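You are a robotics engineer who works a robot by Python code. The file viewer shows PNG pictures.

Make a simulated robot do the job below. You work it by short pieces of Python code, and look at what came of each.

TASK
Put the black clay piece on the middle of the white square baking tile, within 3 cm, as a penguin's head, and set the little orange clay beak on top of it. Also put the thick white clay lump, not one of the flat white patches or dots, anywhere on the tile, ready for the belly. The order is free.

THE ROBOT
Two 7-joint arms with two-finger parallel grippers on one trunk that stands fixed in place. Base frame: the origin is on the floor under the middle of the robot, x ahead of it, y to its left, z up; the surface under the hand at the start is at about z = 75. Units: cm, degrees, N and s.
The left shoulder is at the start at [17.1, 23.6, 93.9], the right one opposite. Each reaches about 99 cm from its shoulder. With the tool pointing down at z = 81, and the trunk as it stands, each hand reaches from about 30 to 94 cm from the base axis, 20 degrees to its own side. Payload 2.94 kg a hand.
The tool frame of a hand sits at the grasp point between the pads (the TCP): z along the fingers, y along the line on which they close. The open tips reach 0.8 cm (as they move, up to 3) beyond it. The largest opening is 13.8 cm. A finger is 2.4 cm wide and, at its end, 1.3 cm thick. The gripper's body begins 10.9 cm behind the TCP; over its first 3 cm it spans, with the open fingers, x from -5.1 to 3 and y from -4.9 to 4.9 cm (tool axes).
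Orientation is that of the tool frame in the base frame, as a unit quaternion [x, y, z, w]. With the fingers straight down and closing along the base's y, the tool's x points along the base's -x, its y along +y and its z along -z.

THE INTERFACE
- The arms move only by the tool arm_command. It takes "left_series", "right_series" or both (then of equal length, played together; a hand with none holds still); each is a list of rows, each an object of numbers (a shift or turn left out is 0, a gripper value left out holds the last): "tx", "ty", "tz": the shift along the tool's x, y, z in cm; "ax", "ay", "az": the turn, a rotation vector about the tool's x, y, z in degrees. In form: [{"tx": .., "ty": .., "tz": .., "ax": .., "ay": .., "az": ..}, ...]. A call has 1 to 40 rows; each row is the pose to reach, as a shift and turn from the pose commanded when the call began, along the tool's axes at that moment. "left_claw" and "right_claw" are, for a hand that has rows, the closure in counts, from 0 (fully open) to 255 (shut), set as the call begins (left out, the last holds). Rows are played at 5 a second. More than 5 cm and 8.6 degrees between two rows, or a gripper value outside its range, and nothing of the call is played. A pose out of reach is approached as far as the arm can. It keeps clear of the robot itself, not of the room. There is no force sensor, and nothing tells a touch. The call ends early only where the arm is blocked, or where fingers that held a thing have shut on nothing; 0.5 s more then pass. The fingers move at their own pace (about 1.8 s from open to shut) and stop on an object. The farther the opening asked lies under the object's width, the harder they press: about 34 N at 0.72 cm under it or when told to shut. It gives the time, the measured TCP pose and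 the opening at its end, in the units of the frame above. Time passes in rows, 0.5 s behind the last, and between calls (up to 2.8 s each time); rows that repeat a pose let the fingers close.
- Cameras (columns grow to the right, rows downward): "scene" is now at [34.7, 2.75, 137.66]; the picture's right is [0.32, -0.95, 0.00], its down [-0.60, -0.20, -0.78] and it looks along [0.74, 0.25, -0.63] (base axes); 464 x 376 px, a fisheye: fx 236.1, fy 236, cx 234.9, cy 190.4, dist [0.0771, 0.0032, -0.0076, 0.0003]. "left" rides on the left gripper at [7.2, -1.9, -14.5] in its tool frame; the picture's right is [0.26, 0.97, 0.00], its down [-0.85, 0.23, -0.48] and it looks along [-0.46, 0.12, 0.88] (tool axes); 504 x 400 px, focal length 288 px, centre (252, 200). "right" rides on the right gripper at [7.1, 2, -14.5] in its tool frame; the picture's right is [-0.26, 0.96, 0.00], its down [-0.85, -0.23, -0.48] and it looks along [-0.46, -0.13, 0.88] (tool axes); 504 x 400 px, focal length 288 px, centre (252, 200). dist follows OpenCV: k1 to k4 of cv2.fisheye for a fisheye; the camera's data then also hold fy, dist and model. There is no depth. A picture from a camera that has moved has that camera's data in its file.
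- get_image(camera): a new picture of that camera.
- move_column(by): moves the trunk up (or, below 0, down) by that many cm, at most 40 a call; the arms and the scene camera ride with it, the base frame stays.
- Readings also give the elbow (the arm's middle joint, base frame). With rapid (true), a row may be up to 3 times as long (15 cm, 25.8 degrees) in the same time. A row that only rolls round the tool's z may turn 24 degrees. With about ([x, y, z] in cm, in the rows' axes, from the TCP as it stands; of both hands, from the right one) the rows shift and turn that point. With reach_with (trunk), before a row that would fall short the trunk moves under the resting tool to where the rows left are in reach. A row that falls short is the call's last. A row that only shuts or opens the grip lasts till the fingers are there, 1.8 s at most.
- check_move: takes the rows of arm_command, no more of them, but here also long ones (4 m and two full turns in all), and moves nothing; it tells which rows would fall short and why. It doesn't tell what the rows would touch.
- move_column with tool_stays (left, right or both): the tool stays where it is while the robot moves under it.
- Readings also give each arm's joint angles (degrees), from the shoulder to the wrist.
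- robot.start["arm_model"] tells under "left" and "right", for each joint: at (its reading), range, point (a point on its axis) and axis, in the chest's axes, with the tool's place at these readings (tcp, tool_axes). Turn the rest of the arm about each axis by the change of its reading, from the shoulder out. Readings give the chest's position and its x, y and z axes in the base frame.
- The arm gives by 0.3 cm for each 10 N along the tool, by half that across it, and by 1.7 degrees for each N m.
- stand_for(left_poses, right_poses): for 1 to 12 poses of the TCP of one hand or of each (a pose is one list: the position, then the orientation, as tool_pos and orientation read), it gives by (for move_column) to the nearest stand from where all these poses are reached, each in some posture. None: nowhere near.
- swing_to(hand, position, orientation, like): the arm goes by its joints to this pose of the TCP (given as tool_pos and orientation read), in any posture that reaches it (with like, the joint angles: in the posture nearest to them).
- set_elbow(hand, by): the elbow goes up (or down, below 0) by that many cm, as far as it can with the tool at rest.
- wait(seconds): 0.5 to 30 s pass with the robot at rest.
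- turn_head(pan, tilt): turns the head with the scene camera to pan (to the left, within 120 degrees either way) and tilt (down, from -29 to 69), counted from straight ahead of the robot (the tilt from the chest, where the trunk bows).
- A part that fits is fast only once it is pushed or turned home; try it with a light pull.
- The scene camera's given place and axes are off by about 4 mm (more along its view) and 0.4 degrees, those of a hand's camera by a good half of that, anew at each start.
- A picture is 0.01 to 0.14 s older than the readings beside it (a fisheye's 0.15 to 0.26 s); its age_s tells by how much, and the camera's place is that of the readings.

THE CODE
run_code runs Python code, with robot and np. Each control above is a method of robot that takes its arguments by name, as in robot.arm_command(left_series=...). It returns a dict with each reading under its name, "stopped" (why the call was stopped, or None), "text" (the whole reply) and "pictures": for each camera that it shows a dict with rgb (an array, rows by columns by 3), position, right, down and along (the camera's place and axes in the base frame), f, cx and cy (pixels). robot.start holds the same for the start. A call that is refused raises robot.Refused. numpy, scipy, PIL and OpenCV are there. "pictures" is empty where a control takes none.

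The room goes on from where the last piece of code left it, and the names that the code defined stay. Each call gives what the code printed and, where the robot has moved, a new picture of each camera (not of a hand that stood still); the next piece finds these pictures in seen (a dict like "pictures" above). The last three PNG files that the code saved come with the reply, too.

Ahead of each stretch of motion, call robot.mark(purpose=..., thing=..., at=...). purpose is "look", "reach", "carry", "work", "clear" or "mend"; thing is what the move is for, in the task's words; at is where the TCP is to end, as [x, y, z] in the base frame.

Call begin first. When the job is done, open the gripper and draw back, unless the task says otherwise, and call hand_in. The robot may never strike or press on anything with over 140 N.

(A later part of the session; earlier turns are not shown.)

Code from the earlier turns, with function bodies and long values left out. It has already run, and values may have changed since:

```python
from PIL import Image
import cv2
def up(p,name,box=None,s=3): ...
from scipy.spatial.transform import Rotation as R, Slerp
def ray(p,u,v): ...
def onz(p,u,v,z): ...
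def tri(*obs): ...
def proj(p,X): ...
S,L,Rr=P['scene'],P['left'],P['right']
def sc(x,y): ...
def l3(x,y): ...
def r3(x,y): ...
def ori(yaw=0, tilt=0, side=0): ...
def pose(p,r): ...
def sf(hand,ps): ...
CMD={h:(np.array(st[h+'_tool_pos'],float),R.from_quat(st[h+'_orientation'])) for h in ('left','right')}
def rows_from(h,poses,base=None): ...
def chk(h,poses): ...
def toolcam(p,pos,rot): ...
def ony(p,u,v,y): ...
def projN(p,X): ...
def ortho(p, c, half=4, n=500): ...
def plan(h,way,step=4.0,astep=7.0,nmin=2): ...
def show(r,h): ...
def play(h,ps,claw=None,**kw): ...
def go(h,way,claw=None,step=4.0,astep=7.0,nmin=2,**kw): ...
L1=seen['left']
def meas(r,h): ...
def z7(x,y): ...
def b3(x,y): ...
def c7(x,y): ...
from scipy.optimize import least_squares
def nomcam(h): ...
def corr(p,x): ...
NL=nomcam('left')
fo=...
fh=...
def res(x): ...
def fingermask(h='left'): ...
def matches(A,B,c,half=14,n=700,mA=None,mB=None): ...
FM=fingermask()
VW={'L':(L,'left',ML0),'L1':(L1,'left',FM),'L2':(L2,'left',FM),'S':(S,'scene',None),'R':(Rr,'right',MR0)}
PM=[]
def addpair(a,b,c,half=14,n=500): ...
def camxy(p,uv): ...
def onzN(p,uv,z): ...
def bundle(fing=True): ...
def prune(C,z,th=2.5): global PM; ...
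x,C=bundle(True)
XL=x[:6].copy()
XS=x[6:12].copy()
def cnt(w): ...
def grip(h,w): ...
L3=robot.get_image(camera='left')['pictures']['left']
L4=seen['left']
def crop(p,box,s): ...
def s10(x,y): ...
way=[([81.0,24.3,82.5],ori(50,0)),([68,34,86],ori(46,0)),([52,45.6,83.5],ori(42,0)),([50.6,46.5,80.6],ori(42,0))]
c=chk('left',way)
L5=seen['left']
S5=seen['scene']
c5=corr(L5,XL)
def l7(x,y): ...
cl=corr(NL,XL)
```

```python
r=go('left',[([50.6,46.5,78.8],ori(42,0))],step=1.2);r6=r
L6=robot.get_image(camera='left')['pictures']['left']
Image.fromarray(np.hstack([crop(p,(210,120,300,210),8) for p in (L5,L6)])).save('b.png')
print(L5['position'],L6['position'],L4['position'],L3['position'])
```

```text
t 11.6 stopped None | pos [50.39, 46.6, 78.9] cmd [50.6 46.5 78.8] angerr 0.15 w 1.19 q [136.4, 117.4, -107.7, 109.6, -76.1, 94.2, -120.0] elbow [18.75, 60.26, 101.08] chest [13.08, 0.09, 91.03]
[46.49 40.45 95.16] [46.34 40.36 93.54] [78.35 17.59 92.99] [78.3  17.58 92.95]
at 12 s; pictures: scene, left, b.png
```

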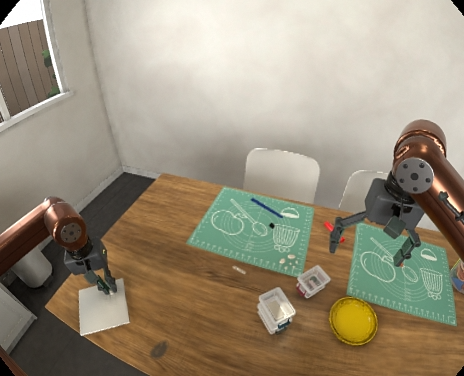

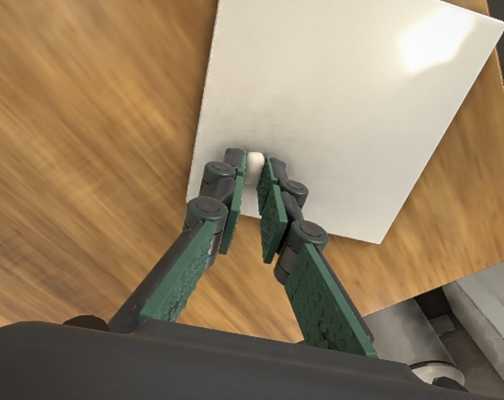

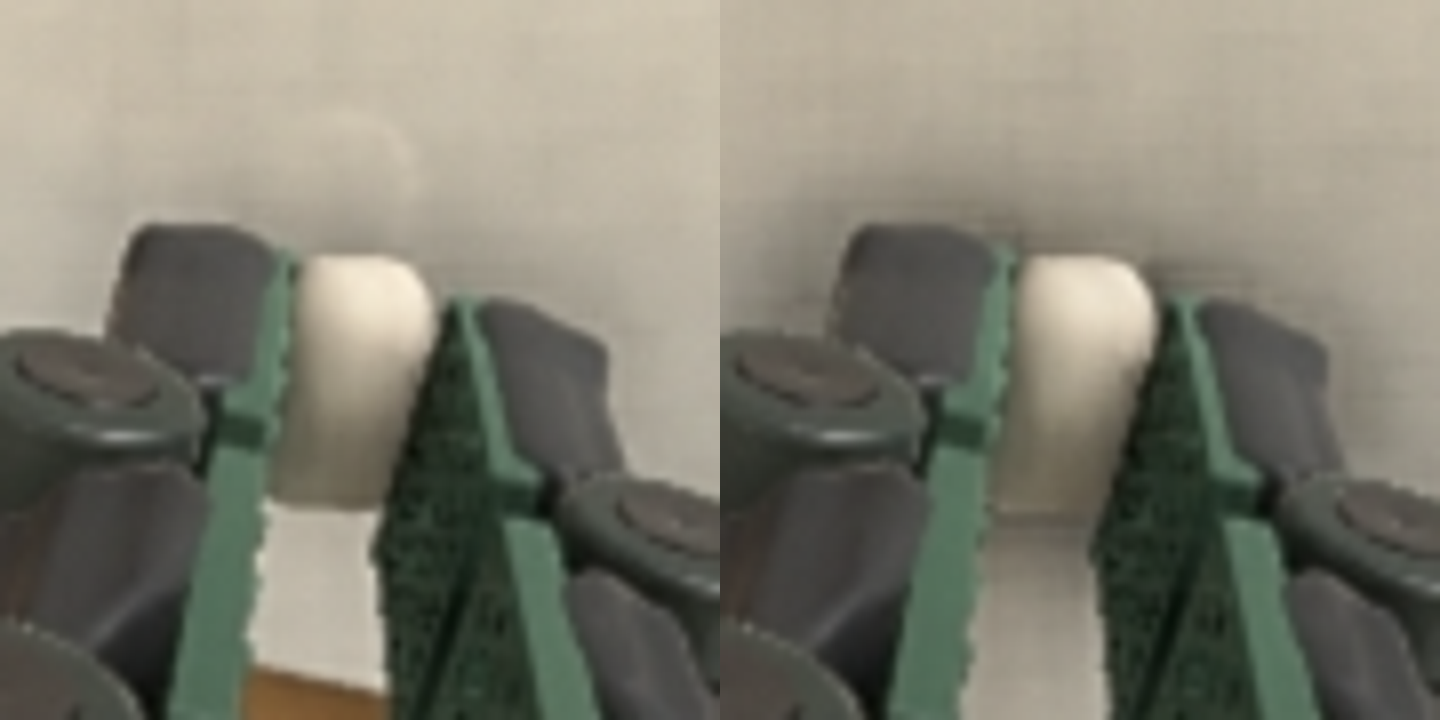

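```python
robot.mark(purpose='clear',thing='thick white clay lump',at=[50.6,46.5,78.8])
r=grip('left',3.8)
L7=robot.get_image(camera='left')['pictures']['left']
Image.fromarray(np.hstack([crop(p,(210,120,300,210),8) for p in (L6,L7)])).save('b.png')
Image.fromarray(np.hstack([(255*(ortho(p,[93,8.4,75.7],3)/255.)**0.5).astype(np.uint8) for p in (C['L1'],corr(S5,XS),C['S'])])).save('a.png')
print(tri((C['S'],)+sc(509,277)[1:],(C['L1'],)+b3(10,275)[1:]))
```

```text
t 12.3 stopped None | pos [50.43, 46.62, 78.85] cmd [50.6 46.5 78.8] angerr 0.15 w 3.82 q [136.4, 117.4, -107.9, 109.6, -76.1, 94.2, -120.1] elbow [18.76, 60.64, 101.14] chest [13.08, 0.09, 91.04]
(array([92.73,  8.55, 75.71]), [0.09, 0.09])
at 12 s; pictures: scene, left, b.png, a.png
```

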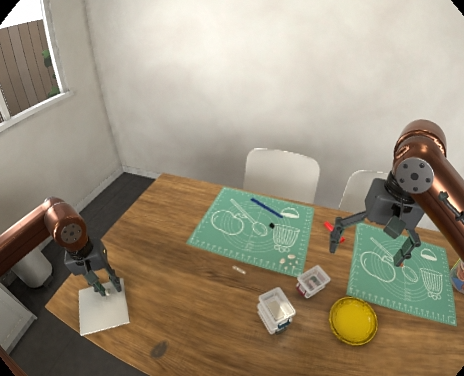

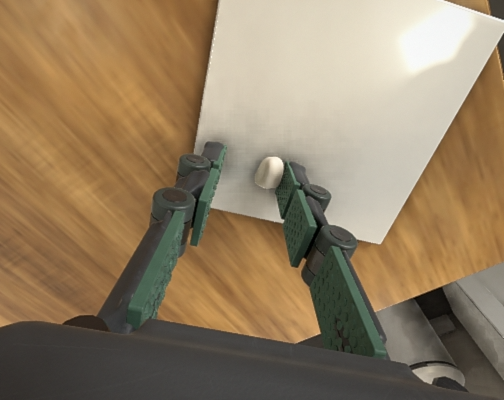

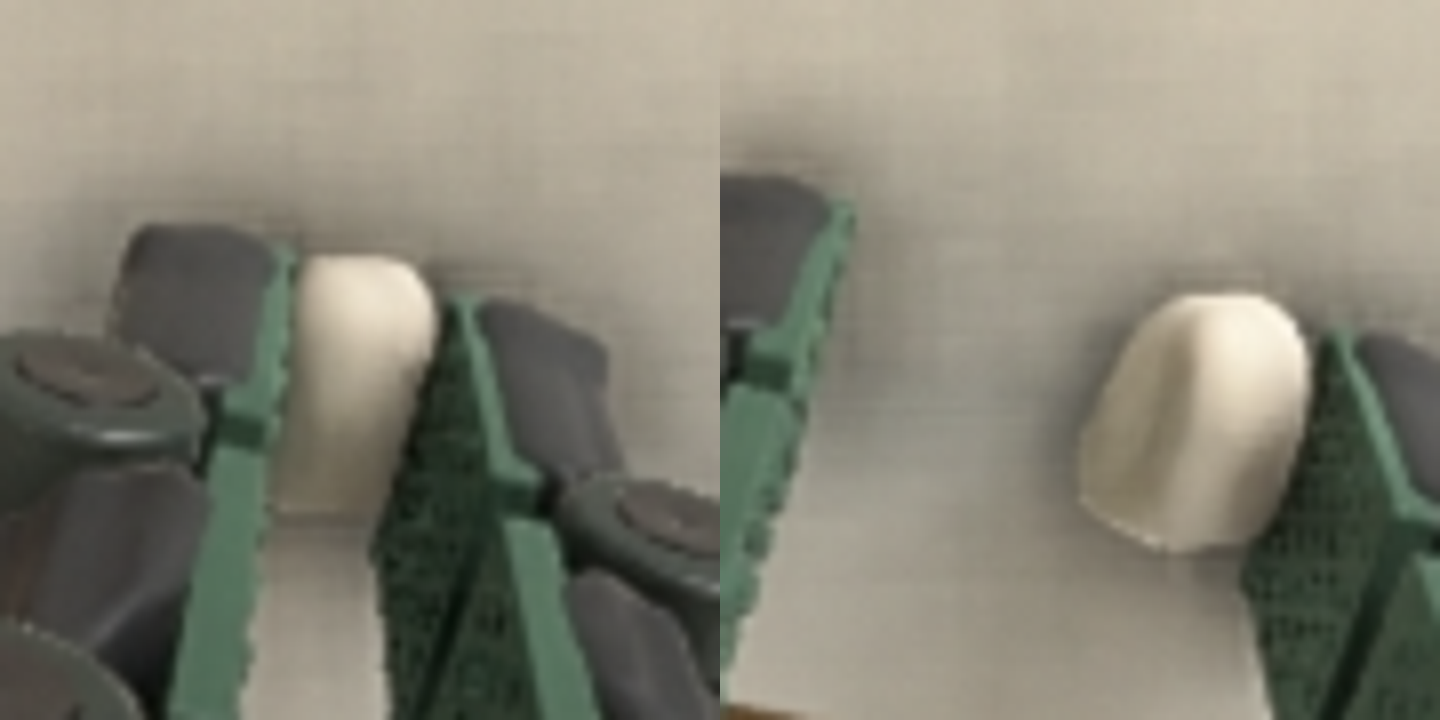

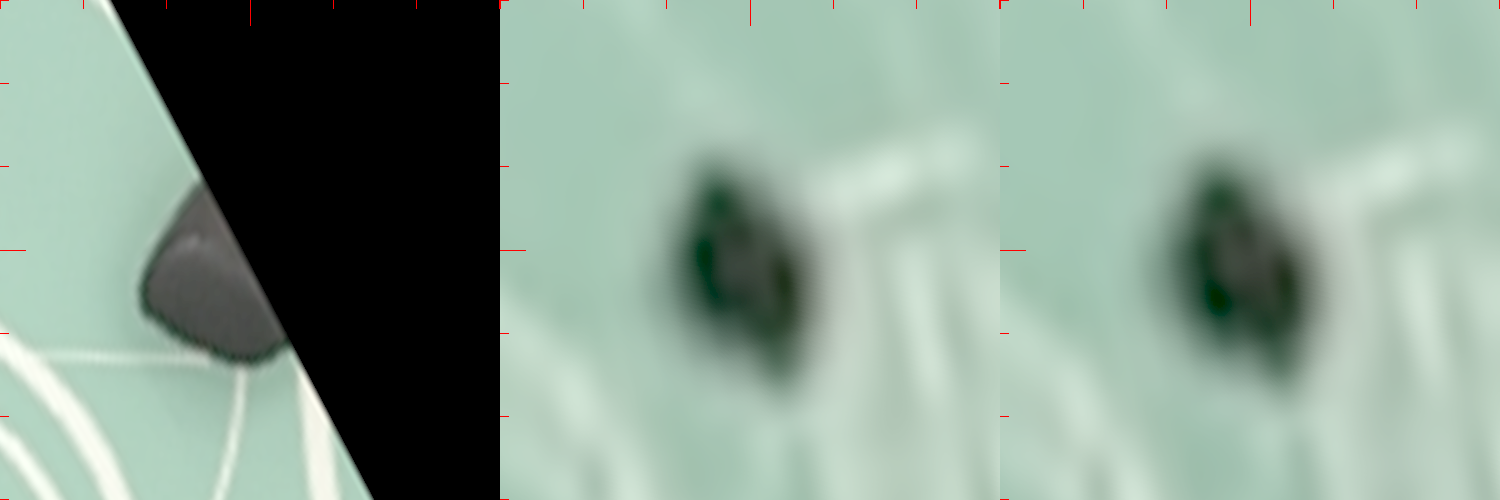

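```python
def tcp_for(pt,rot,off): return np.array(pt,float)-rot.apply(off)
ob=ori(-28,22);pb=tcp_for([92.8,8.5,75.7],ob,[0.35,0,2.65]);print(pb)
hov=pb+np.array([-3.0,1.3,6.0])
way=[([50.6,46.5,82.5],ori(42,0)),([68,30,88.5],ori(8,10)),(hov,ob)]
c=chk('left',way+[(pb,ob)]);print(c)
if c.startswith('every'):
    robot.mark(purpose='reach',thing='black clay piece',at=[round(float(v),1) for v in pb])
    r=go('left',way,step=4);r8=r
```

```text
[92.21  8.81 78.29]
left hand would fall short: row 3, 4 (row 3: joint 7 at its end (1 is at the shoulder); short by 3.1 cm and 4.0 degrees; another posture of the arm reaches the last pose; with reach_with the robot looks for a place from which the rows are in reach)
at 12 s; pictures: scene
```

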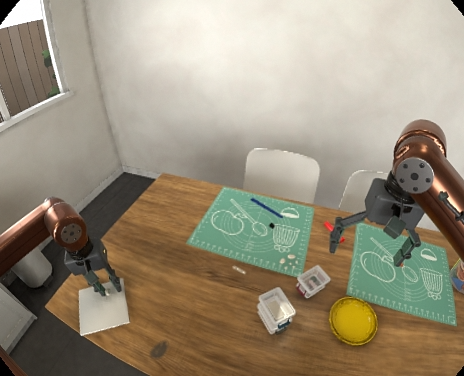

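```python
for y in (-28,-24,-20,-15,-10):
  for t in (19,22,25):
    ob=ori(y,t);pb=tcp_for([92.8,8.5,75.7],ob,[0.35,0,2.65])
    hov=pb+np.array([-3.0,1.0,6.0])
    way=[([50.6,46.5,82.5],ori(42,0)),([68,30,88.5],ori(12,10)),(hov,ob)]
    print(y,t,chk('left',plan('left',way)+[(pb,ob)])[:170])
```

```text
-28 19 left hand would fall short: row 17, 18, 19 (row 17: joint 7 at its end (1 is at the shoulder); short by 2.3 cm and 3.0 degrees; another posture of the arm reaches the las
-28 22 left hand would fall short: row 17, 18, 19 (row 17: joint 7 at its end (1 is at the shoulder); short by 1.3 cm and 2.0 degrees; another posture of the arm reaches the las
-28 25 left hand would fall short: row 17, 18, 19 (row 17: joint 7 at its end (1 is at the shoulder); short by 0.3 cm and 0.0 degrees; another posture of the arm reaches the las
-24 19 left hand would fall short: row 18, 19 (row 18: joint 7 at its end (1 is at the shoulder); short by 1.4 cm and 2.0 degrees; another posture of the arm reaches the last po
-24 22 left hand would fall short: row 19 (row 19: joint 7 at its end (1 is at the shoulder); short by 6.4 cm and 1.0 degrees; another posture of the arm reaches the last pose; 
-24 25 left hand would fall short: row 19 (row 19: joint 7 at its end (1 is at the shoulder); short by 2.3 cm and 0.0 degrees; another posture of the arm reaches the last pose; 
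-20 19 left hand would fall short: row 19 (row 19: joint 7 at its end (1 is at the shoulder); short by 3.5 cm and 1.0 degrees; another posture of the arm reaches the last pose; 
-20 22 every row is in reach
-20 25 every row is in reach
-15 19 every row is in reach
-15 22 every row is in reach
-15 25 every row is in reach
-10 19 every row is in reach
-10 22 every row is in reach
-10 25 every row is in reach
at 12 s; pictures: scene
```

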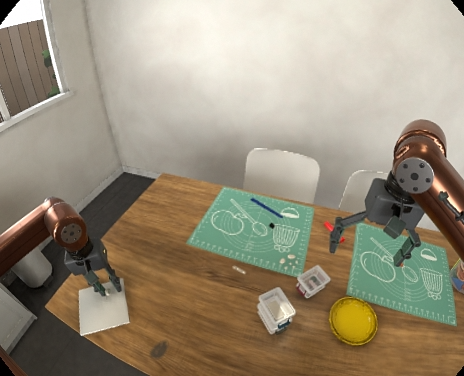

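```python
ob=ori(-17,22);pb=tcp_for([92.8,8.5,75.7],ob,[0.35,0,2.65])
hov=pb+np.array([-3.5,1.0,5.0])
way=[([50.6,46.5,82.5],ori(42,0)),([68,30,88.5],ori(12,10)),(hov,ob)]
c=chk('left',plan('left',way)+[(pb,ob)]);print(c)
if c.startswith('every'):
    robot.mark(purpose='reach',thing='black clay piece',at=[round(float(v),1) for v in pb])
    r=go('left',way,step=4);r8=r
```

```text
every row is in reach
t 16.6 stopped None | pos [88.66, 9.85, 83.59] cmd [88.66  9.7  83.29] angerr 0.51 w 3.82 q [126.5, 47.9, -94.7, 54.3, -73.1, 71.4, -164.3] elbow [51.84, 33.61, 105.1] chest [13.11, 0.07, 90.99]
at 17 s; pictures: scene, left
```

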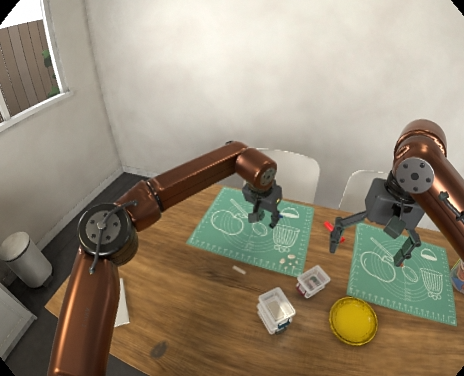

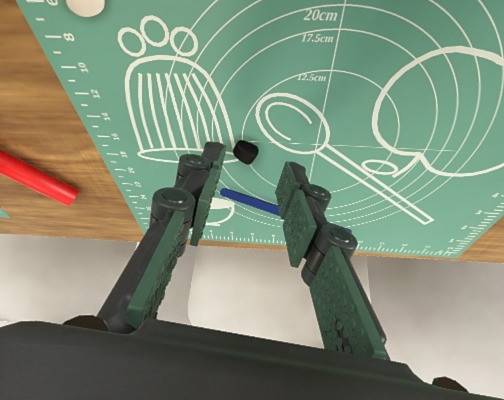

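```python
L8=seen['left'];S8=seen['scene']
VW['L8']=(L8,'left',FM)
n0=len(PM)
addpair('L8','L1',[90,16,75],12,700);addpair('L8','L2',[90,18,75],12,700);addpair('L8','S',[92,10,75],16,350);addpair('L8','R',[95,0,75],12,400)
C['L8']=corr(L8,XL);prune(C,75,8)
x,C=bundle(True);prune(C,x[23],1.5);x,C=bundle(True)
def gam(a,g=.5): return (255*(a/255.)**g).astype(np.uint8)
Image.fromarray(gam(np.hstack([crop(L8,(222,130,270,178),15),crop(L1,(0,68,48,116),15)]))).save('b.png')
Image.fromarray(gam(np.hstack([ortho(p,[93,8.4,75.7],3) for p in (C['L1'],C['L8'],C['S'])]))).save('a.png')
```

```text
L8 L1 44
L8 L2 47
L8 S 10
L8 R 11
L1 L2 40 40 0.14
L1 L 8 8 0.31
L1 S 6 6 0.36
L2 S 5 5 0.2
L S 16 16 0.22
R S 13 13 0.26
L1 L 7 7 0.26
L8 L1 40 40 2.16
L8 L2 40 40 2.97
L8 S 10 10 0.52
L8 R 11 11 1.19
[[-0.12  0.2   0.21 -0.04  0.15 -0.1 ]
 [ 0.05 -0.13 -0.05  0.15 -0.2  -0.24]
 [-0.02 -0.04  0.09  0.01  0.05 -0.05]
 [ 0.78  2.93  3.36  1.18  0.11 74.99]] sd z 0.16191094852057653 rms 0.359701185437293
L1 L2 40 40 0.1
L1 L 8 8 0.14
L1 S 6 6 0.25
L2 S 5 5 0.12
L S 16 16 0.22
R S 13 13 0.19
L1 L 7 7 0.28
L8 L1 40 40 0.08
L8 L2 40 40 0.06
L8 S 10 10 0.3
L8 R 11 11 0.14
[[-0.12  0.2   0.21 -0.04  0.15 -0.1 ]
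 [ 0.05 -0.13 -0.05  0.15 -0.2  -0.24]
 [-0.02 -0.04  0.09  0.01  0.05 -0.05]
 [ 0.78  2.93  3.36  1.18  0.11 74.99]] sd z 0.16191094852057653 rms 0.359701185437293
at 17 s; pictures: b.png, a.png
```

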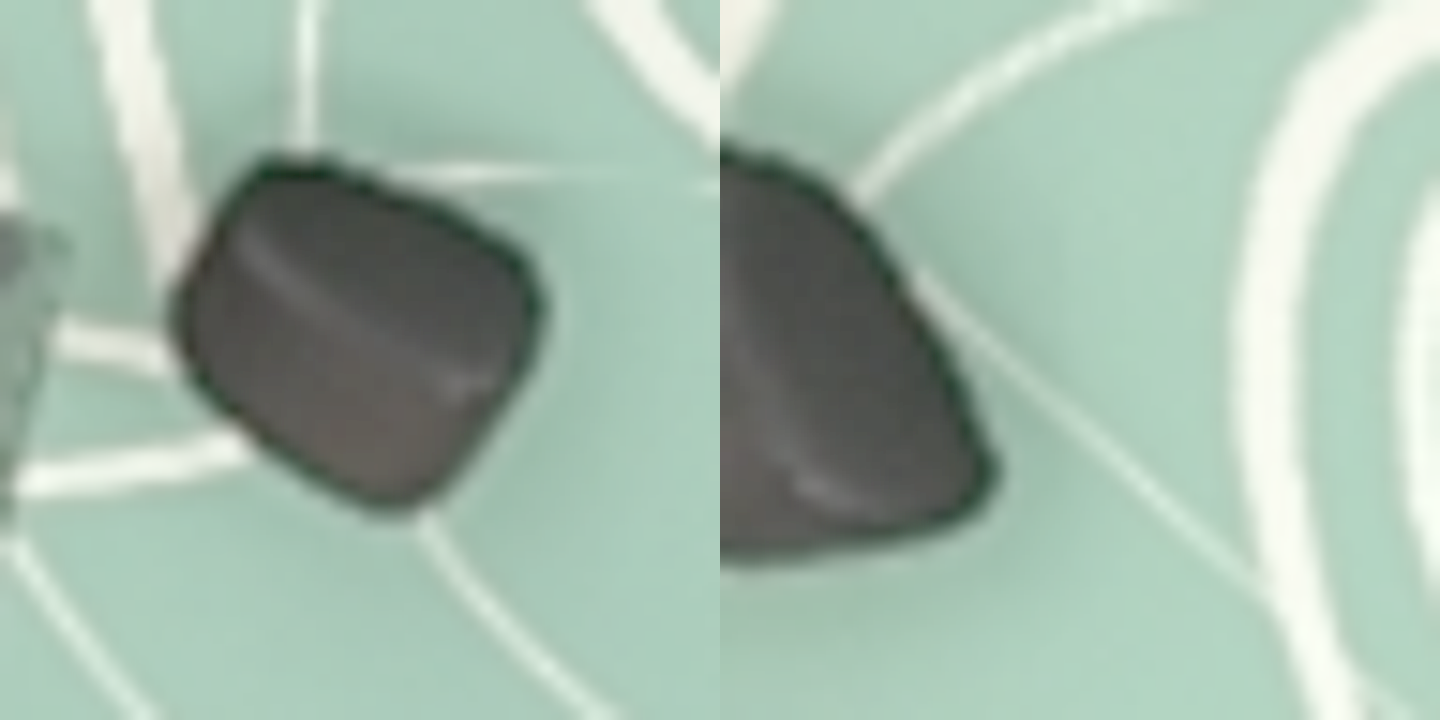

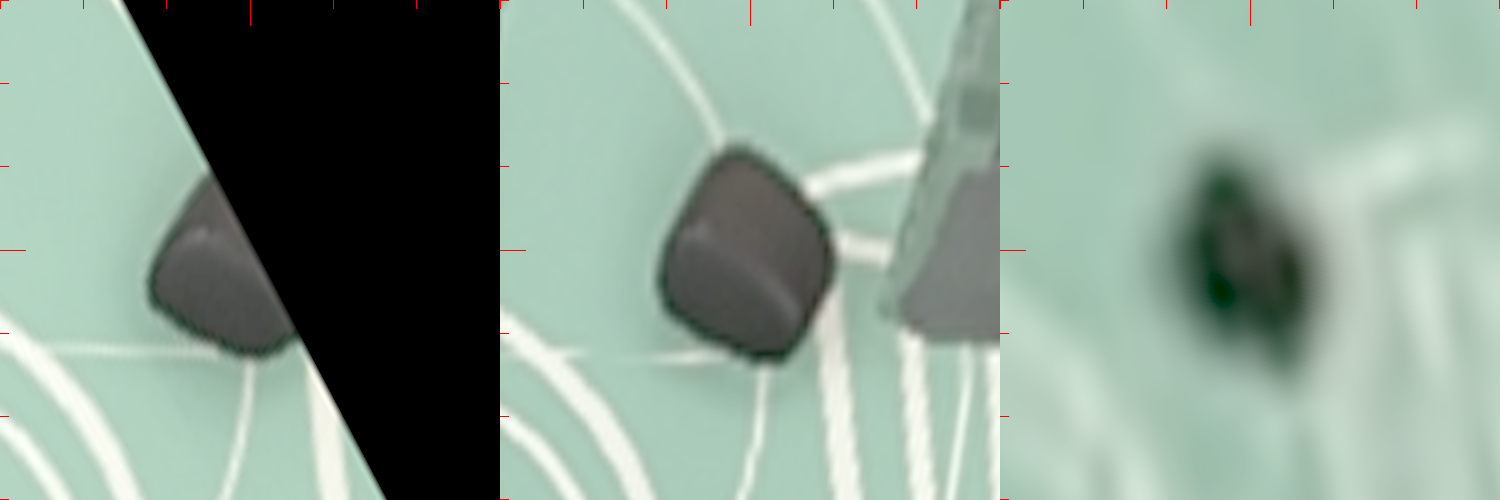

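```python
XL=x[:6].copy();XS=x[6:12].copy();XR=x[12:18].copy();print(x[24:].reshape(-1,6))
def e8(a,b): return (C['L8'],222+a/15-.5,130+b/15-.5)
def e1(a,b): return (C['L1'],(a-720)/15-.5,68+b/15-.5)
print('top corner',tri(e8(465,388),e1(820,492)))
print('bottom left',tri(e8(546,295),e1(1000,470)))
print('bottom right',tri(e8(290,155),e1(775,150)))
for z in (75.9,76.2): print(z,[onz(*e8(*q),z) for q in [(465,388),(240,240),(172,320),(400,518)]])
for y in (-34,-30,-26,-23,-20):
  o=[]
  for t in (22,25,28,32):
    ob=ori(y,t);pb=tcp_for([92.9,8.45,75.6],ob,[0.4,0,2.7])
    o.append(chk('left',plan('left',[(pb+[-.4,.15,1.5],ob),(pb,ob)],2.5,6))[:30])
  print(y,o)
```

```text
[[ 0.03  0.04 -0.02 -0.1   0.02  0.  ]
 [ 0.04 -0.09  0.09  0.02  0.07 -0.07]
 [-0.12  0.03 -0.1   0.03 -0.07  0.04]
 [ 0.   -0.01 -0.    0.01 -0.01 -0.01]
 [-0.   -0.01  0.    0.    0.01 -0.01]
 [ 0.03 -0.04 -0.03  0.04  0.    0.03]]
top corner (array([93.13,  9.06, 75.8 ]), [0.02, 0.02])
bottom left (array([92.38,  9.56, 75.77]), [0.09, 0.09])
bottom right (array([91.48,  8.16, 75.97]), [0.07, 0.07])
75.9 [array([93.06,  9.06, 75.9 ]), array([92.05,  7.86, 75.9 ]), array([92.63,  7.43, 75.9 ]), array([94.08,  8.64, 75.9 ])]
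76.2 [array([92.8,  9.1, 76.2]), array([91.8 ,  7.92, 76.2 ]), array([92.37,  7.49, 76.2 ]), array([93.8 ,  8.69, 76.2 ])]
-34 ['left hand would fall short: ro', 'left hand would fall short: ro', 'left hand would fall short: ro', 'left hand would fall short: ro']
-30 ['left hand would fall short: ro', 'left hand would fall short: ro', 'left hand would fall short: ro', 'left hand would fall short: ro']
-26 ['left hand would fall short: ro', 'left hand would fall short: ro', 'left hand would fall short: ro', 'every row is in reach']
-23 ['left hand would fall short: ro', 'left hand would fall short: ro', 'every row is in reach', 'every row is in reach']
-20 ['every row is in reach', 'every row is in reach', 'every row is in reach', 'every row is in reach']
at 17 s; pictures: scene
```

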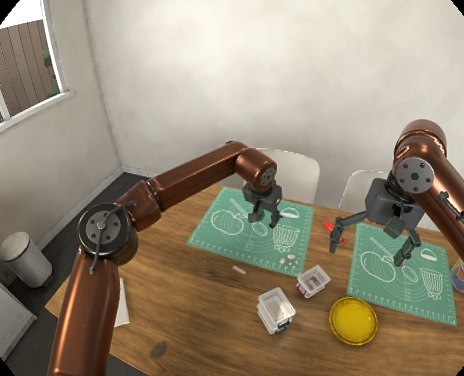

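```python
def Mx(p): return np.stack([p[k] for k in('right','down','along')],1)
def tool_from_cam(c,ct):
    Rm=Mx(c)@Mx(ct).T;return c['position']-Rm@ct['position'],R.from_matrix(Rm)
pa,ra=tool_from_cam(C['L8'],corr(NL,XL));print(pa,CMD['left'][0],np.degrees((ra*CMD['left'][1].inv()).as_rotvec()))
tipoff=(pa+ra.apply([0,0,3]))-(CMD['left'][0]+CMD['left'][1].apply([0,0,3]));print(tipoff)
ob=ori(-20,22);pb=tcp_for([93.0,8.45,75.6],ob,[0.45,0,2.78])-np.array([tipoff[0],tipoff[1],0.13]);print(pb)
ps=plan('left',[(pb+[-.6,.2,1.6],ob),(pb,ob)],2.0,6);c=chk('left',ps);print(c)
if c.startswith('every'):
    r=play('left',ps);r9=r
    L9=robot.get_image(camera='left')['pictures']['left']
    Image.fromarray(gam(crop(L9,(200,120,310,210),10),.6)).save('b.png')
```

```text
[88.77  9.92 83.64] [88.66  9.7  83.29] [ 0.25 -0.28  0.38]
[0.12 0.25 0.36]
[92.29  8.42 78.22]
every row is in reach
t 18.1 stopped None | pos [92.26, 8.67, 78.45] cmd [92.29  8.42 78.22] angerr 0.37 w 3.82 q [119.2, 41.2, -88.8, 43.0, -76.4, 70.4, -172.5] elbow [53.76, 30.65, 100.53] chest [13.08, 0.06, 91.03]
at 18 s; pictures: scene, left, b.png
```

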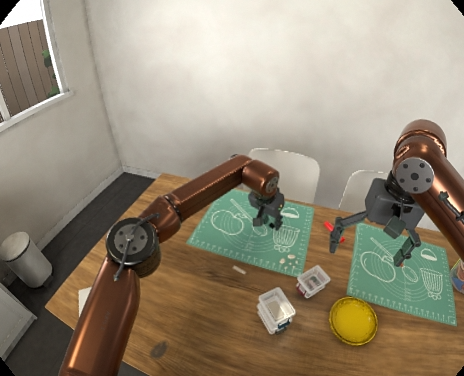

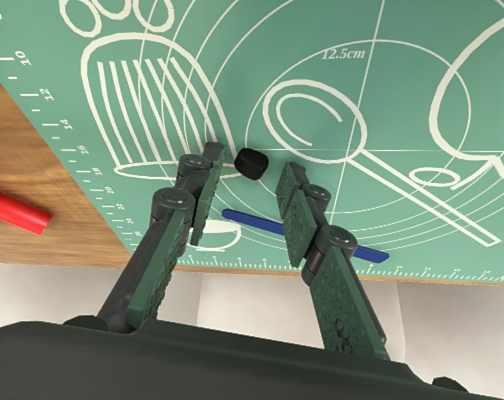

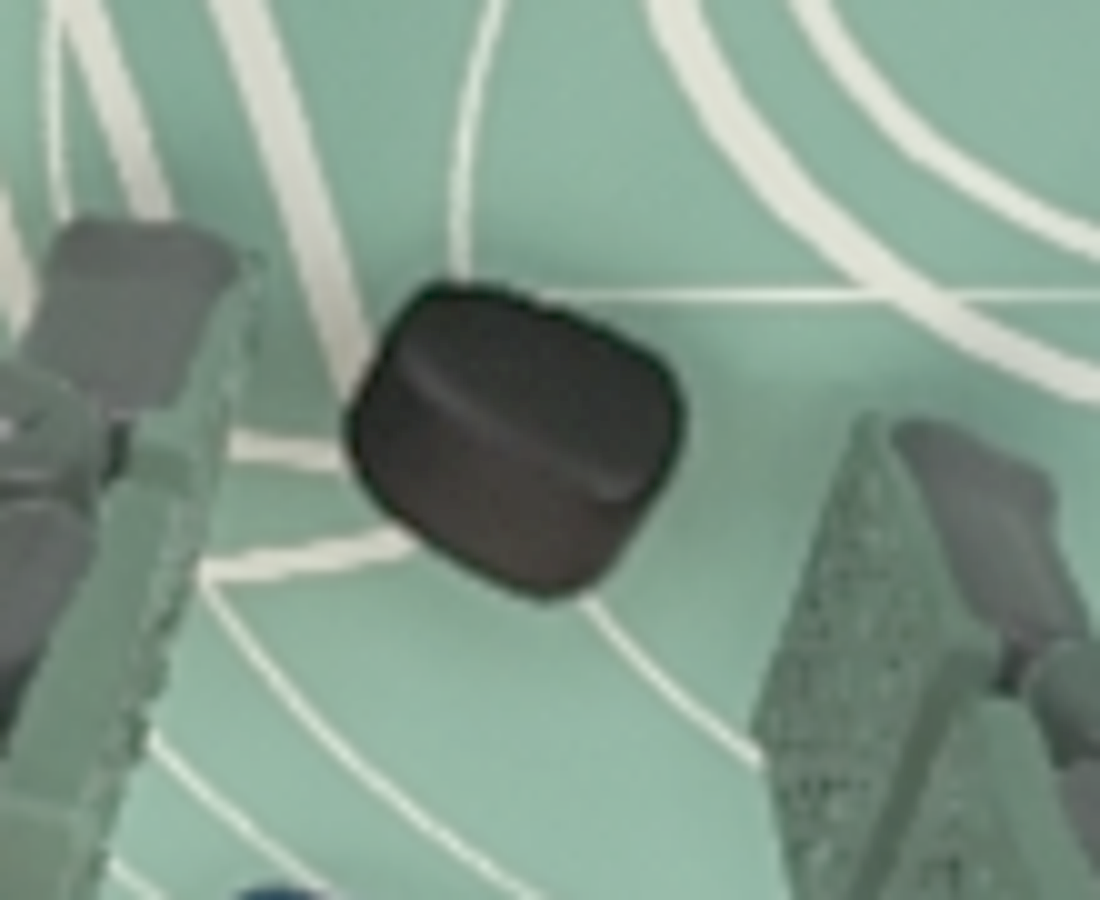

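```python
VW['L9']=(L9,'left',FM)
addpair('L9','L8',[93,10,75],12,700);addpair('L9','L2',[92,16,75],12,700)
C['L9']=corr(L9,XL);prune(C,75,8);x,C=bundle(True)
XL=x[:6].copy();XS=x[6:12].copy();XR=x[12:18].copy()
pa,ra=tool_from_cam(C['L9'],corr(NL,XL));print(pa,'low corner',pa+ra.apply([1.18,0,3.0]))
for z in (75.5,75.7):
    X=onz(C['L9'],200+51.7-.5,120+43.8-.5,z);print(X,ra.inv().apply(X-pa))
Image.fromarray(gam(np.hstack([ortho(p,[93,8.4,75.6],3) for p in (C['L1'],C['L8'],C['L9'])]))).save('a.png')
```

```text
L9 L8 51
L9 L2 32
L1 L2 40 40 0.1
L1 L 8 8 0.15
L1 S 6 6 0.26
L2 S 5 5 0.13
L S 16 16 0.22
R S 13 13 0.19
L1 L 7 7 0.27
L8 L1 40 40 0.08
L8 L2 40 40 0.07
L8 S 10 10 0.3
L8 R 11 11 0.16
L9 L8 40 40 0.78
L9 L2 32 32 0.79
[[-0.12  0.2   0.19 -0.05  0.14 -0.08]
 [ 0.06 -0.13 -0.05  0.15 -0.19 -0.23]
 [-0.02 -0.05  0.07  0.02  0.04 -0.04]
 [ 0.78  2.93  3.37  1.18  0.12 75.04]] sd z 0.14691169484663935 rms 0.32332702009629644
[92.36  8.79 78.39] low corner [92.39  8.79 75.17]
[93.03  8.39 75.5 ] [ 0.37 -0.16  2.97]
[92.85  8.43 75.7 ] [ 0.47 -0.19  2.71]
at 18 s; pictures: a.png
```

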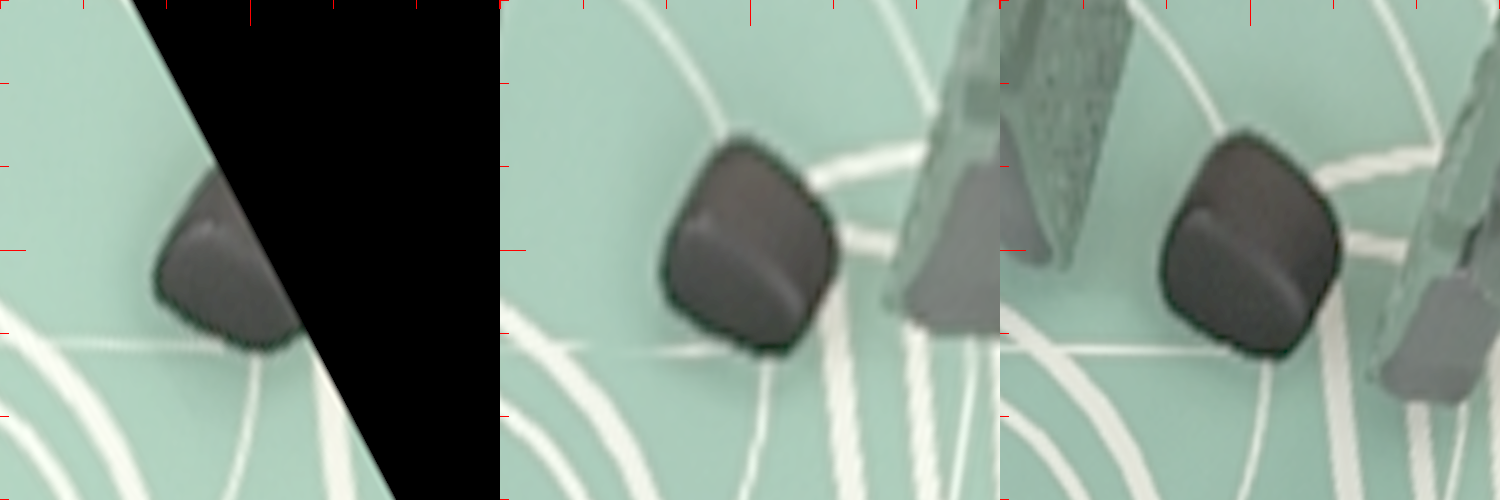

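```python
r=grip('left',1.55);r10=r
L10=robot.get_image(camera='left')['pictures']['left']
Image.fromarray(gam(np.hstack([crop(p,(210,120,300,210),8) for p in (L9,L10)]),.6)).save('b.png')
```

```text
t 19.5 stopped None | pos [92.3, 8.75, 78.42] cmd [92.29  8.42 78.22] angerr 0.41 w 1.62 q [119.2, 41.2, -88.8, 42.9, -76.4, 70.4, -172.6] elbow [53.76, 30.65, 100.53] chest [13.09, 0.07, 91.02]
at 20 s; pictures: scene, left, b.png
```

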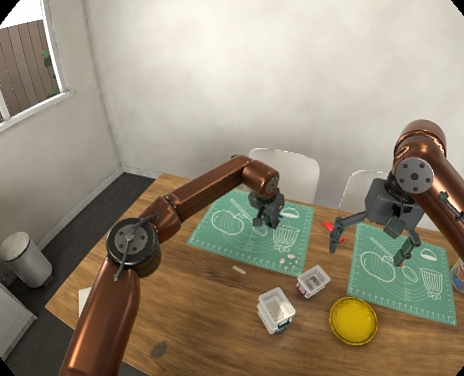

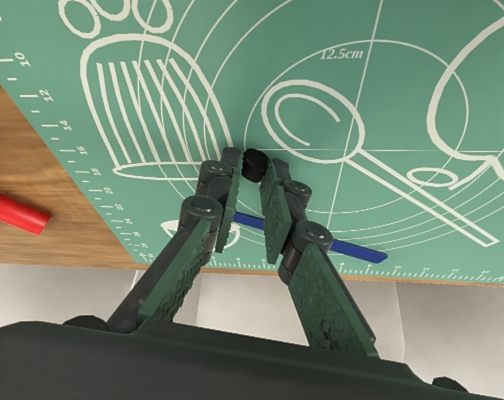

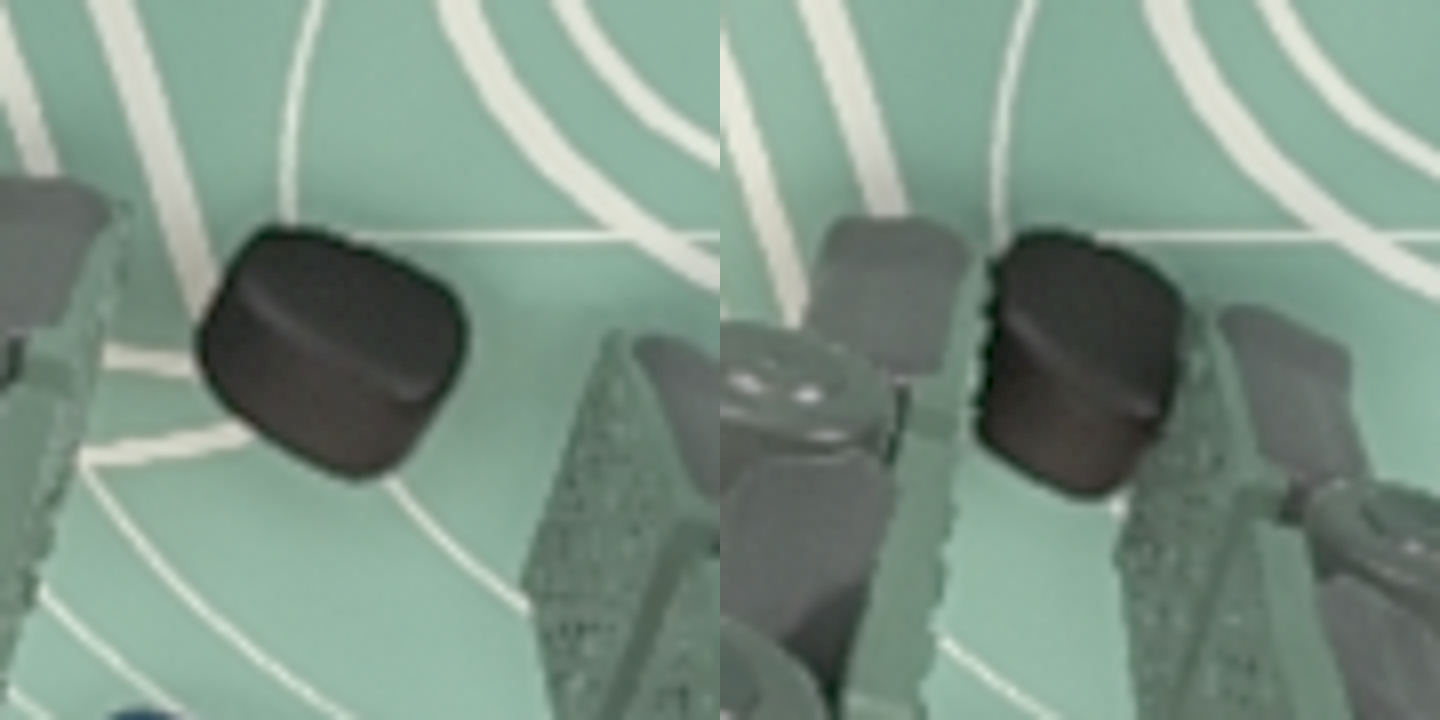

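```python
CT=np.array([onz(C['L'],*l7(*c)[1:],75.5) for c in [(66,455),(804,92),(969,738),(320,1014)]]);print(CT,CT.mean(0))
c5=corr(L5,XL);print((onz(c5,172+235/12-.5,170+262/12-.5,75.5)+onz(c5,462+285/12-.5,6+245/12-.5,75.5))/2)
print('lump now',onz(corr(L7,XL),269,172.5,76.1))
p0=CMD['left'][0]
for y in (20,45,60,75,85):
    ot=ori(y,22);pt=tcp_for([45.3,46.6,76.1],ot,[0.42,0,2.85])
    way=[(p0+[-1.2,.4,3.5],ori(-18,22)),([68,28,87],ori((y-20)/2,22)),(pt+[1,-.8,5],ot),(pt+[0,0,2],ot)]
    ps=plan('left',way,3.8)
    print(y,len(ps),pt,chk('left',ps+[(pt,ot)])[:200])
```

```text
[[44.94 36.08 75.5 ]
 [34.76 47.08 75.5 ]
 [45.64 57.27 75.5 ]
 [55.95 46.39 75.5 ]] [45.32 46.71 75.5 ]
[45.42 46.85 75.5 ]
lump now [49.69 47.4  76.1 ]
20 19 [44.66 46.37 78.9 ] every row is in reach
45 19 [44.82 46.12 78.9 ] every row is in reach
60 19 [44.96 46.01 78.9 ] every row is in reach
75 19 [45.12 45.94 78.9 ] every row is in reach
85 19 [45.24 45.92 78.9 ] every row is in reach
at 20 s; pictures: scene
```

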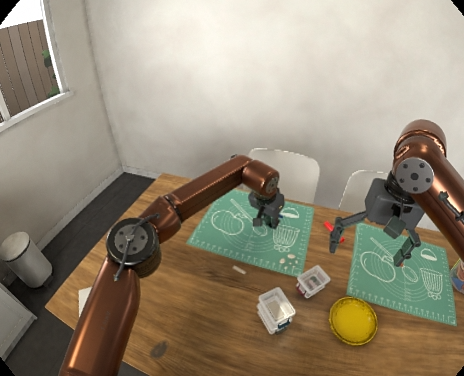

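```python
ot=ori(72,22);pt=tcp_for([45.0,46.3,76.1],ot,[0.42,0,2.85]);pt[2]=78.8
way=[(p0+[-1.2,.4,3.5],ori(-18,22)),([68,28,87],ori(26,22)),(pt+[1,-.8,5],ot),(pt+[0,0,1.8],ot)]
robot.mark(purpose='carry',thing='black clay piece',at=[round(float(v),1) for v in pt])
r=go('left',way,step=3.6);r11=r
L11=robot.get_image(camera='left')['pictures']['left']
Image.fromarray(gam(np.hstack([crop(p,(210,120,300,210),8) for p in (L10,L11)]),.8)).save('b.png')
```

```text
t 24.1 stopped None | pos [44.61, 45.67, 80.69] cmd [44.79 45.65 80.6 ] angerr 0.41 w 1.54 q [138.7, 120.4, -99.0, 131.5, -90.7, 105.6, -73.1] elbow [16.87, 60.45, 100.58] chest [13.08, 0.09, 91.04]
at 24 s; pictures: scene, left, b.png
```

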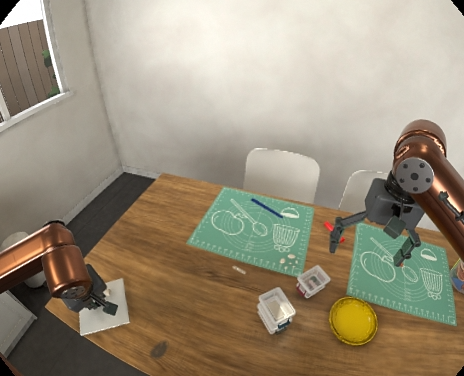

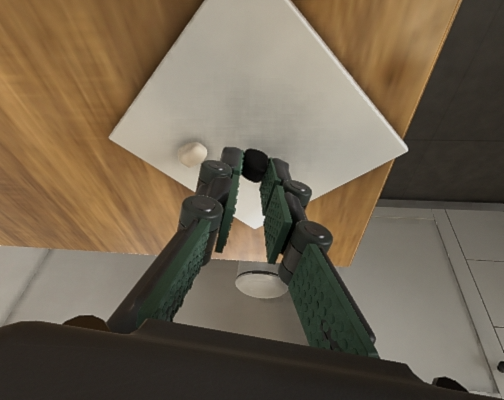

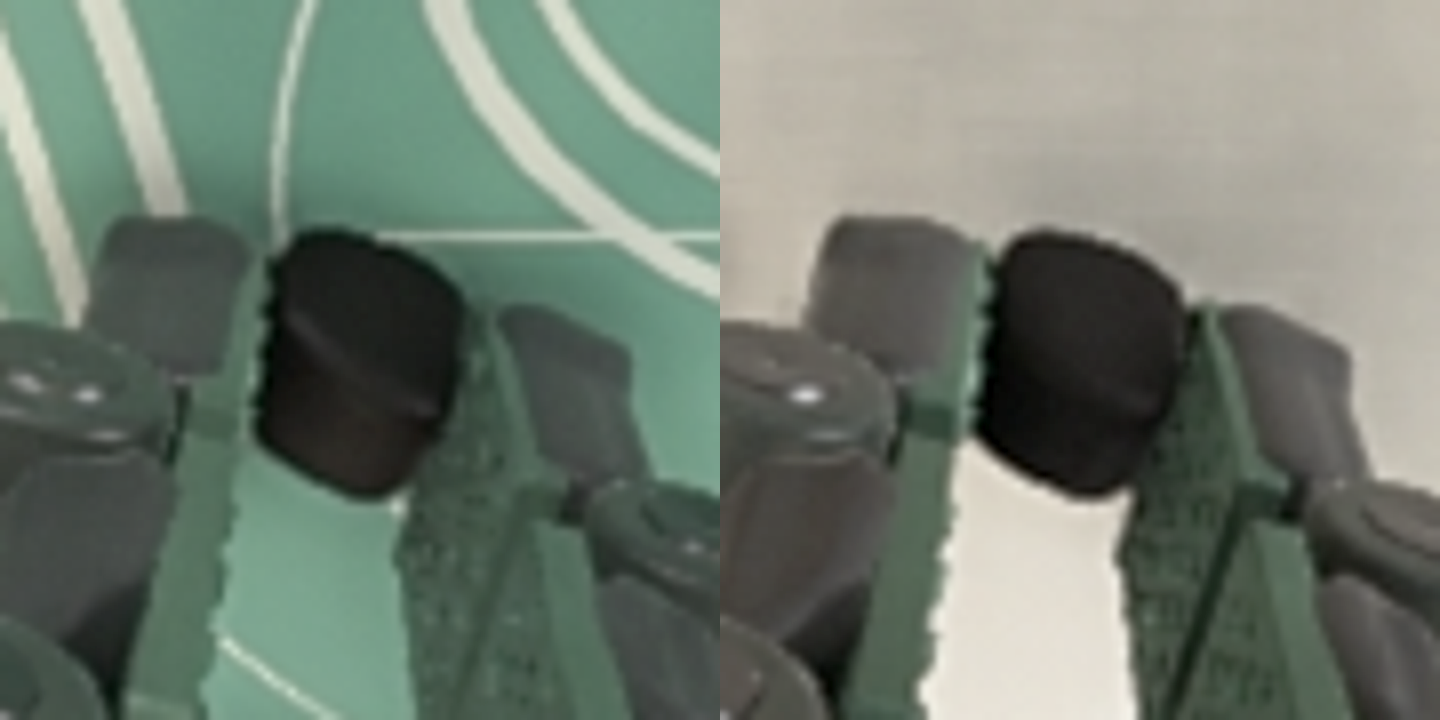

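```python
from scipy.ndimage import map_coordinates
def tcorn(t,z): 
    return np.array([[t[0]+t[3]/2**.5*np.cos(np.radians(t[2]+90*k)),t[1]+t[3]/2**.5*np.sin(np.radians(t[2]+90*k)),z] for k in range(4)])
T0=[45.35,46.75,-1.8,15.0,75.5,0.6]
def tile_edges(c,mask):
    out=[];K=tcorn(T0,T0[4]);im=c['rgb'][...,2].astype(float)
    for k in range(4):
        a,b=K[k],K[(k+1)%4];nw=(a+b)/2-K.mean(0);nw/=np.linalg.norm(nw)
        near=(c['position']-a)@nw>0
        for s in np.linspace(.06,.94,12):
            X=a+(b-a)*s;u=proj(c,X);d=proj(c,X+(b-a)*.01)-u;n=np.array([d[1],-d[0]]);n/=np.linalg.norm(n)
            if n@(proj(c,X+nw*.1)-u)<0:n=-n
            if not(9<u[0]<im.shape[1]-9 and 9<u[1]<im.shape[0]-9):continue
            ts=np.arange(-8,8.01,.25);q=u+ts[:,None]*n
            if mask is not None and mask[q[:,1].round().astype(int),q[:,0].round().astype(int)].min()==0:continue
            v=map_coordinates(im,[q[:,1],q[:,0]],order=1);g=-(v[4:]-v[:-4]);i=g.argmax()
            if v[0]-v[-1]<50 or i<6 or i>len(g)-7:continue
            w=np.clip(g[i-6:i+7],0,None);t=(w*ts[2:-2][i-6:i+7]).sum()/w.sum()
            out.append((k,near,u+t*n))
    return out
FC=np.full((400,504),255,np.uint8);cv2.fillPoly(FC,[np.array([[172,135],[232,135],[312,160],[365,230],[395,350],[504,370],[504,400],[0,400],[0,308],[90,308],[145,190]])],0)
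TE={}
for n,p,m in [('L',L,None),('L5',L5,FC),('L6',L6,FC),('L11',L11,FC)]:
    if n not in VW: VW[n]=(p,'left',m)
    TE[n]=tile_edges(corr(p,XL),m);print(n,len(TE[n]))
VW['S5']=(S5,'scene',None);TE['S5']=tile_edges(corr(S5,XS),None)
def bundle2(x0=None):
    names=list(VW)
    def cams(x):
        mo={'left':x[0:6],'scene':x[6:12],'right':x[12:18]}
        return {n:corr(VW[n][0],mo[VW[n][1]]+x[30+6*i:36+6*i]) for i,n in enumerate(names)}
    def res(x):
        C=cams(x);e=[];z0,z1,ln,hw,dy,z=x[18:24];t=x[24:30]
        c=corr(NL,x[:6])
        for uv,sx,sy,b in fo: e+=list((proj(c,[sx*hw,sy*(6.91+dy),z0-b*ln])-uv)/1.5)
        for uv,sx,sy,b in fh: e+=list((proj(c,[sx*hw,sy*(1.89+dy),z1-b*ln])-uv)/1.5)
        c=corr(NR,x[12:18])
        for uv,sx,sy,b,w in fR: e+=list((proj(c,[sx*hw,sy*(w/2+dy),(z0 if w>13 else z1)-b*ln])-uv)/1.5)
        for a,b,ua,ub in PM: e+=list(((projN(C[b],onzN(C[a],ua,z))-ub)/0.6).ravel())
        for n,E in TE.items():
            if not E: continue
            k=np.array([q[0] for q in E]);zz=t[4]-np.where([q[1] for q in E],t[5],0.03);X=onzN(C[n],[q[2] for q in E],zz)
            an=np.radians(t[2]+45+90*k);d=(X[:,0]-t[0])*np.cos(an)+(X[:,1]-t[1])*np.sin(an)-t[3]/2
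            e+=list(d/(np.linalg.norm(X-C[n]['position'],axis=1)/C[n]['f']*0.7))
        sg=np.array([.2,.2,.35,.22,.22,.22])
        e+=list(x[:6]/sg)+list(x[6:12]/sg/1.8)+list(x[12:18]/sg)+list((x[30:].reshape(-1,6)/[.08,.08,.08,.1,.1,.1]).ravel())
        return np.array(e+[(z0-.8)/.07,(z1-2.9)/.2,(hw-1.2)/.05,dy/.08,(ln-3.5)/.5,(t[5]-.6)/.3,(z-(t[4]-t[5])-.1)/.15])
    s=least_squares(res,np.r_[XL,XS,XR,.8,2.9,3.4,1.2,0.1,75,T0,np.zeros(6*len(names))],loss='soft_l1',f_scale=1.5)
    cov=np.linalg.inv(s.jac.T@s.jac);sd=np.sqrt(np.diag(cov))
    print(s.x[:30].reshape(5,6),'sd z',sd[23],sd[28],'sd diff',np.sqrt(cov[23,23]+cov[28,28]-2*cov[23,28]),'rms',np.sqrt(np.mean(s.fun**2)))
    return s.x,cams(s.x)
NR=nomcam('right');fR=[]
x,C=bundle2()
for n in('L5','L6','L11','L9'): print(n,tool_from_cam(C[n],corr(NL,x[:6]))[0])
```

```text
L 48
L5 20
L6 19
L11 26
[[-0.1   0.2   0.16 -0.04  0.1  -0.03]
 [ 0.29 -0.23 -0.19  0.12 -0.34 -0.14]
 [-0.02 -0.05 -0.03  0.04  0.05 -0.02]
 [ 0.78  2.94  3.37  1.18  0.13 75.11]
 [45.33 46.69 -1.98 14.95 75.7   0.49]] sd z 0.13509229102126713 0.16198080601819567 sd diff 0.14162720744405166 rms 0.40568098389566926
L5 [50.54 46.59 80.73]
L6 [50.48 46.66 79.01]
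L11 [44.68 45.78 80.8 ]
L9 [92.36  8.78 78.42]
at 24 s; pictures: none, as the robot has not moved
```

```python
XL=x[:6].copy();XS=x[6:12].copy();XR=x[12:18].copy();T0=list(x[24:30])
pt2=pt+[0.1,0.05,0];pt2[2]=78.78
r=go('left',[(pt2,ot)],step=1.0);r12=r
L12=robot.get_image(camera='left')['pictures']['left']
if not r['stopped']:
    robot.mark(purpose='clear',thing='black clay piece',at=[round(float(v),1) for v in pt2])
    r=grip('left',2.6)
L13=robot.get_image(camera='left')['pictures']['left']
Image.fromarray(gam(np.hstack([crop(p,(220,130,290,200),7) for p in (L11,L12,L13)]),.8)).save('b.png')
```

```text
t 25.4 stopped None | pos [44.82, 45.96, 78.95] cmd [44.89 45.7  78.78] angerr 0.27 w 1.54 q [136.5, 120.6, -100.3, 132.3, -92.4, 102.8, -72.6] elbow [16.82, 60.42, 100.67] chest [13.07, 0.09, 91.04]
t 26.1 stopped None | pos [44.81, 45.96, 78.95] cmd [44.89 45.7  78.78] angerr 0.27 w 2.58 q [136.5, 120.6, -100.3, 132.3, -92.4, 102.8, -72.6] elbow [16.82, 60.42, 100.67] chest [13.07, 0.09, 91.04]
at 26 s; pictures: scene, left, b.png
```

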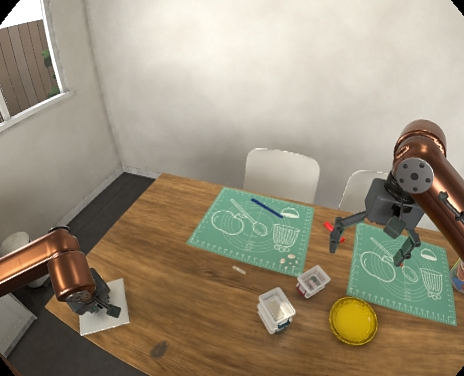

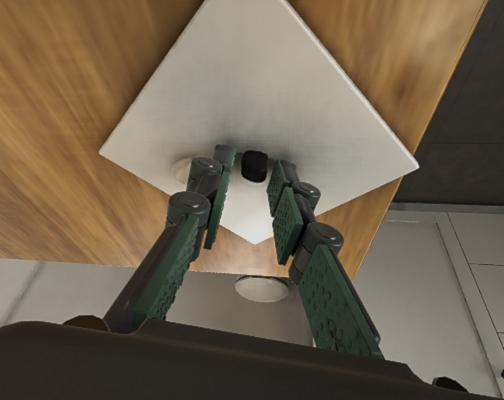

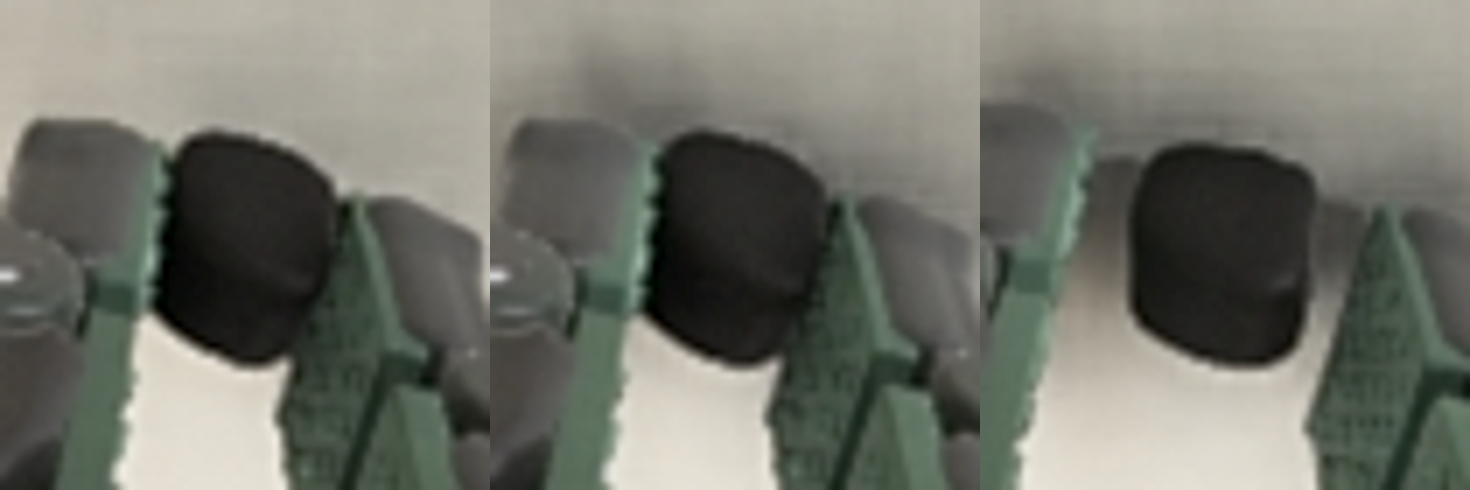

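```python
def stretch(a,lo=15,hi=75): return (np.clip((a.astype(float)-lo)/(hi-lo),0,1)*255).astype(np.uint8)
def avg(cam,n=6):
    ps=[robot.get_image(camera=cam)['pictures'][cam] for _ in range(n)]
    q=dict(ps[-1]);q['rgb']=np.mean([p['rgb'].astype(float) for p in ps],0).round().astype(np.uint8);return q
L14=robot.get_image(camera='left')['pictures']['left']
Image.fromarray(np.hstack([stretch(crop(p,(230,140,280,190),10),5,60) for p in (L9,L12,L14)])).save('b.png')
Image.fromarray(gam(np.hstack([crop(p,(230,140,280,190),10) for p in (L9,L13,L14)]),.6)).save('a.png')
```

```text
at 26 s; pictures: b.png, a.png
```

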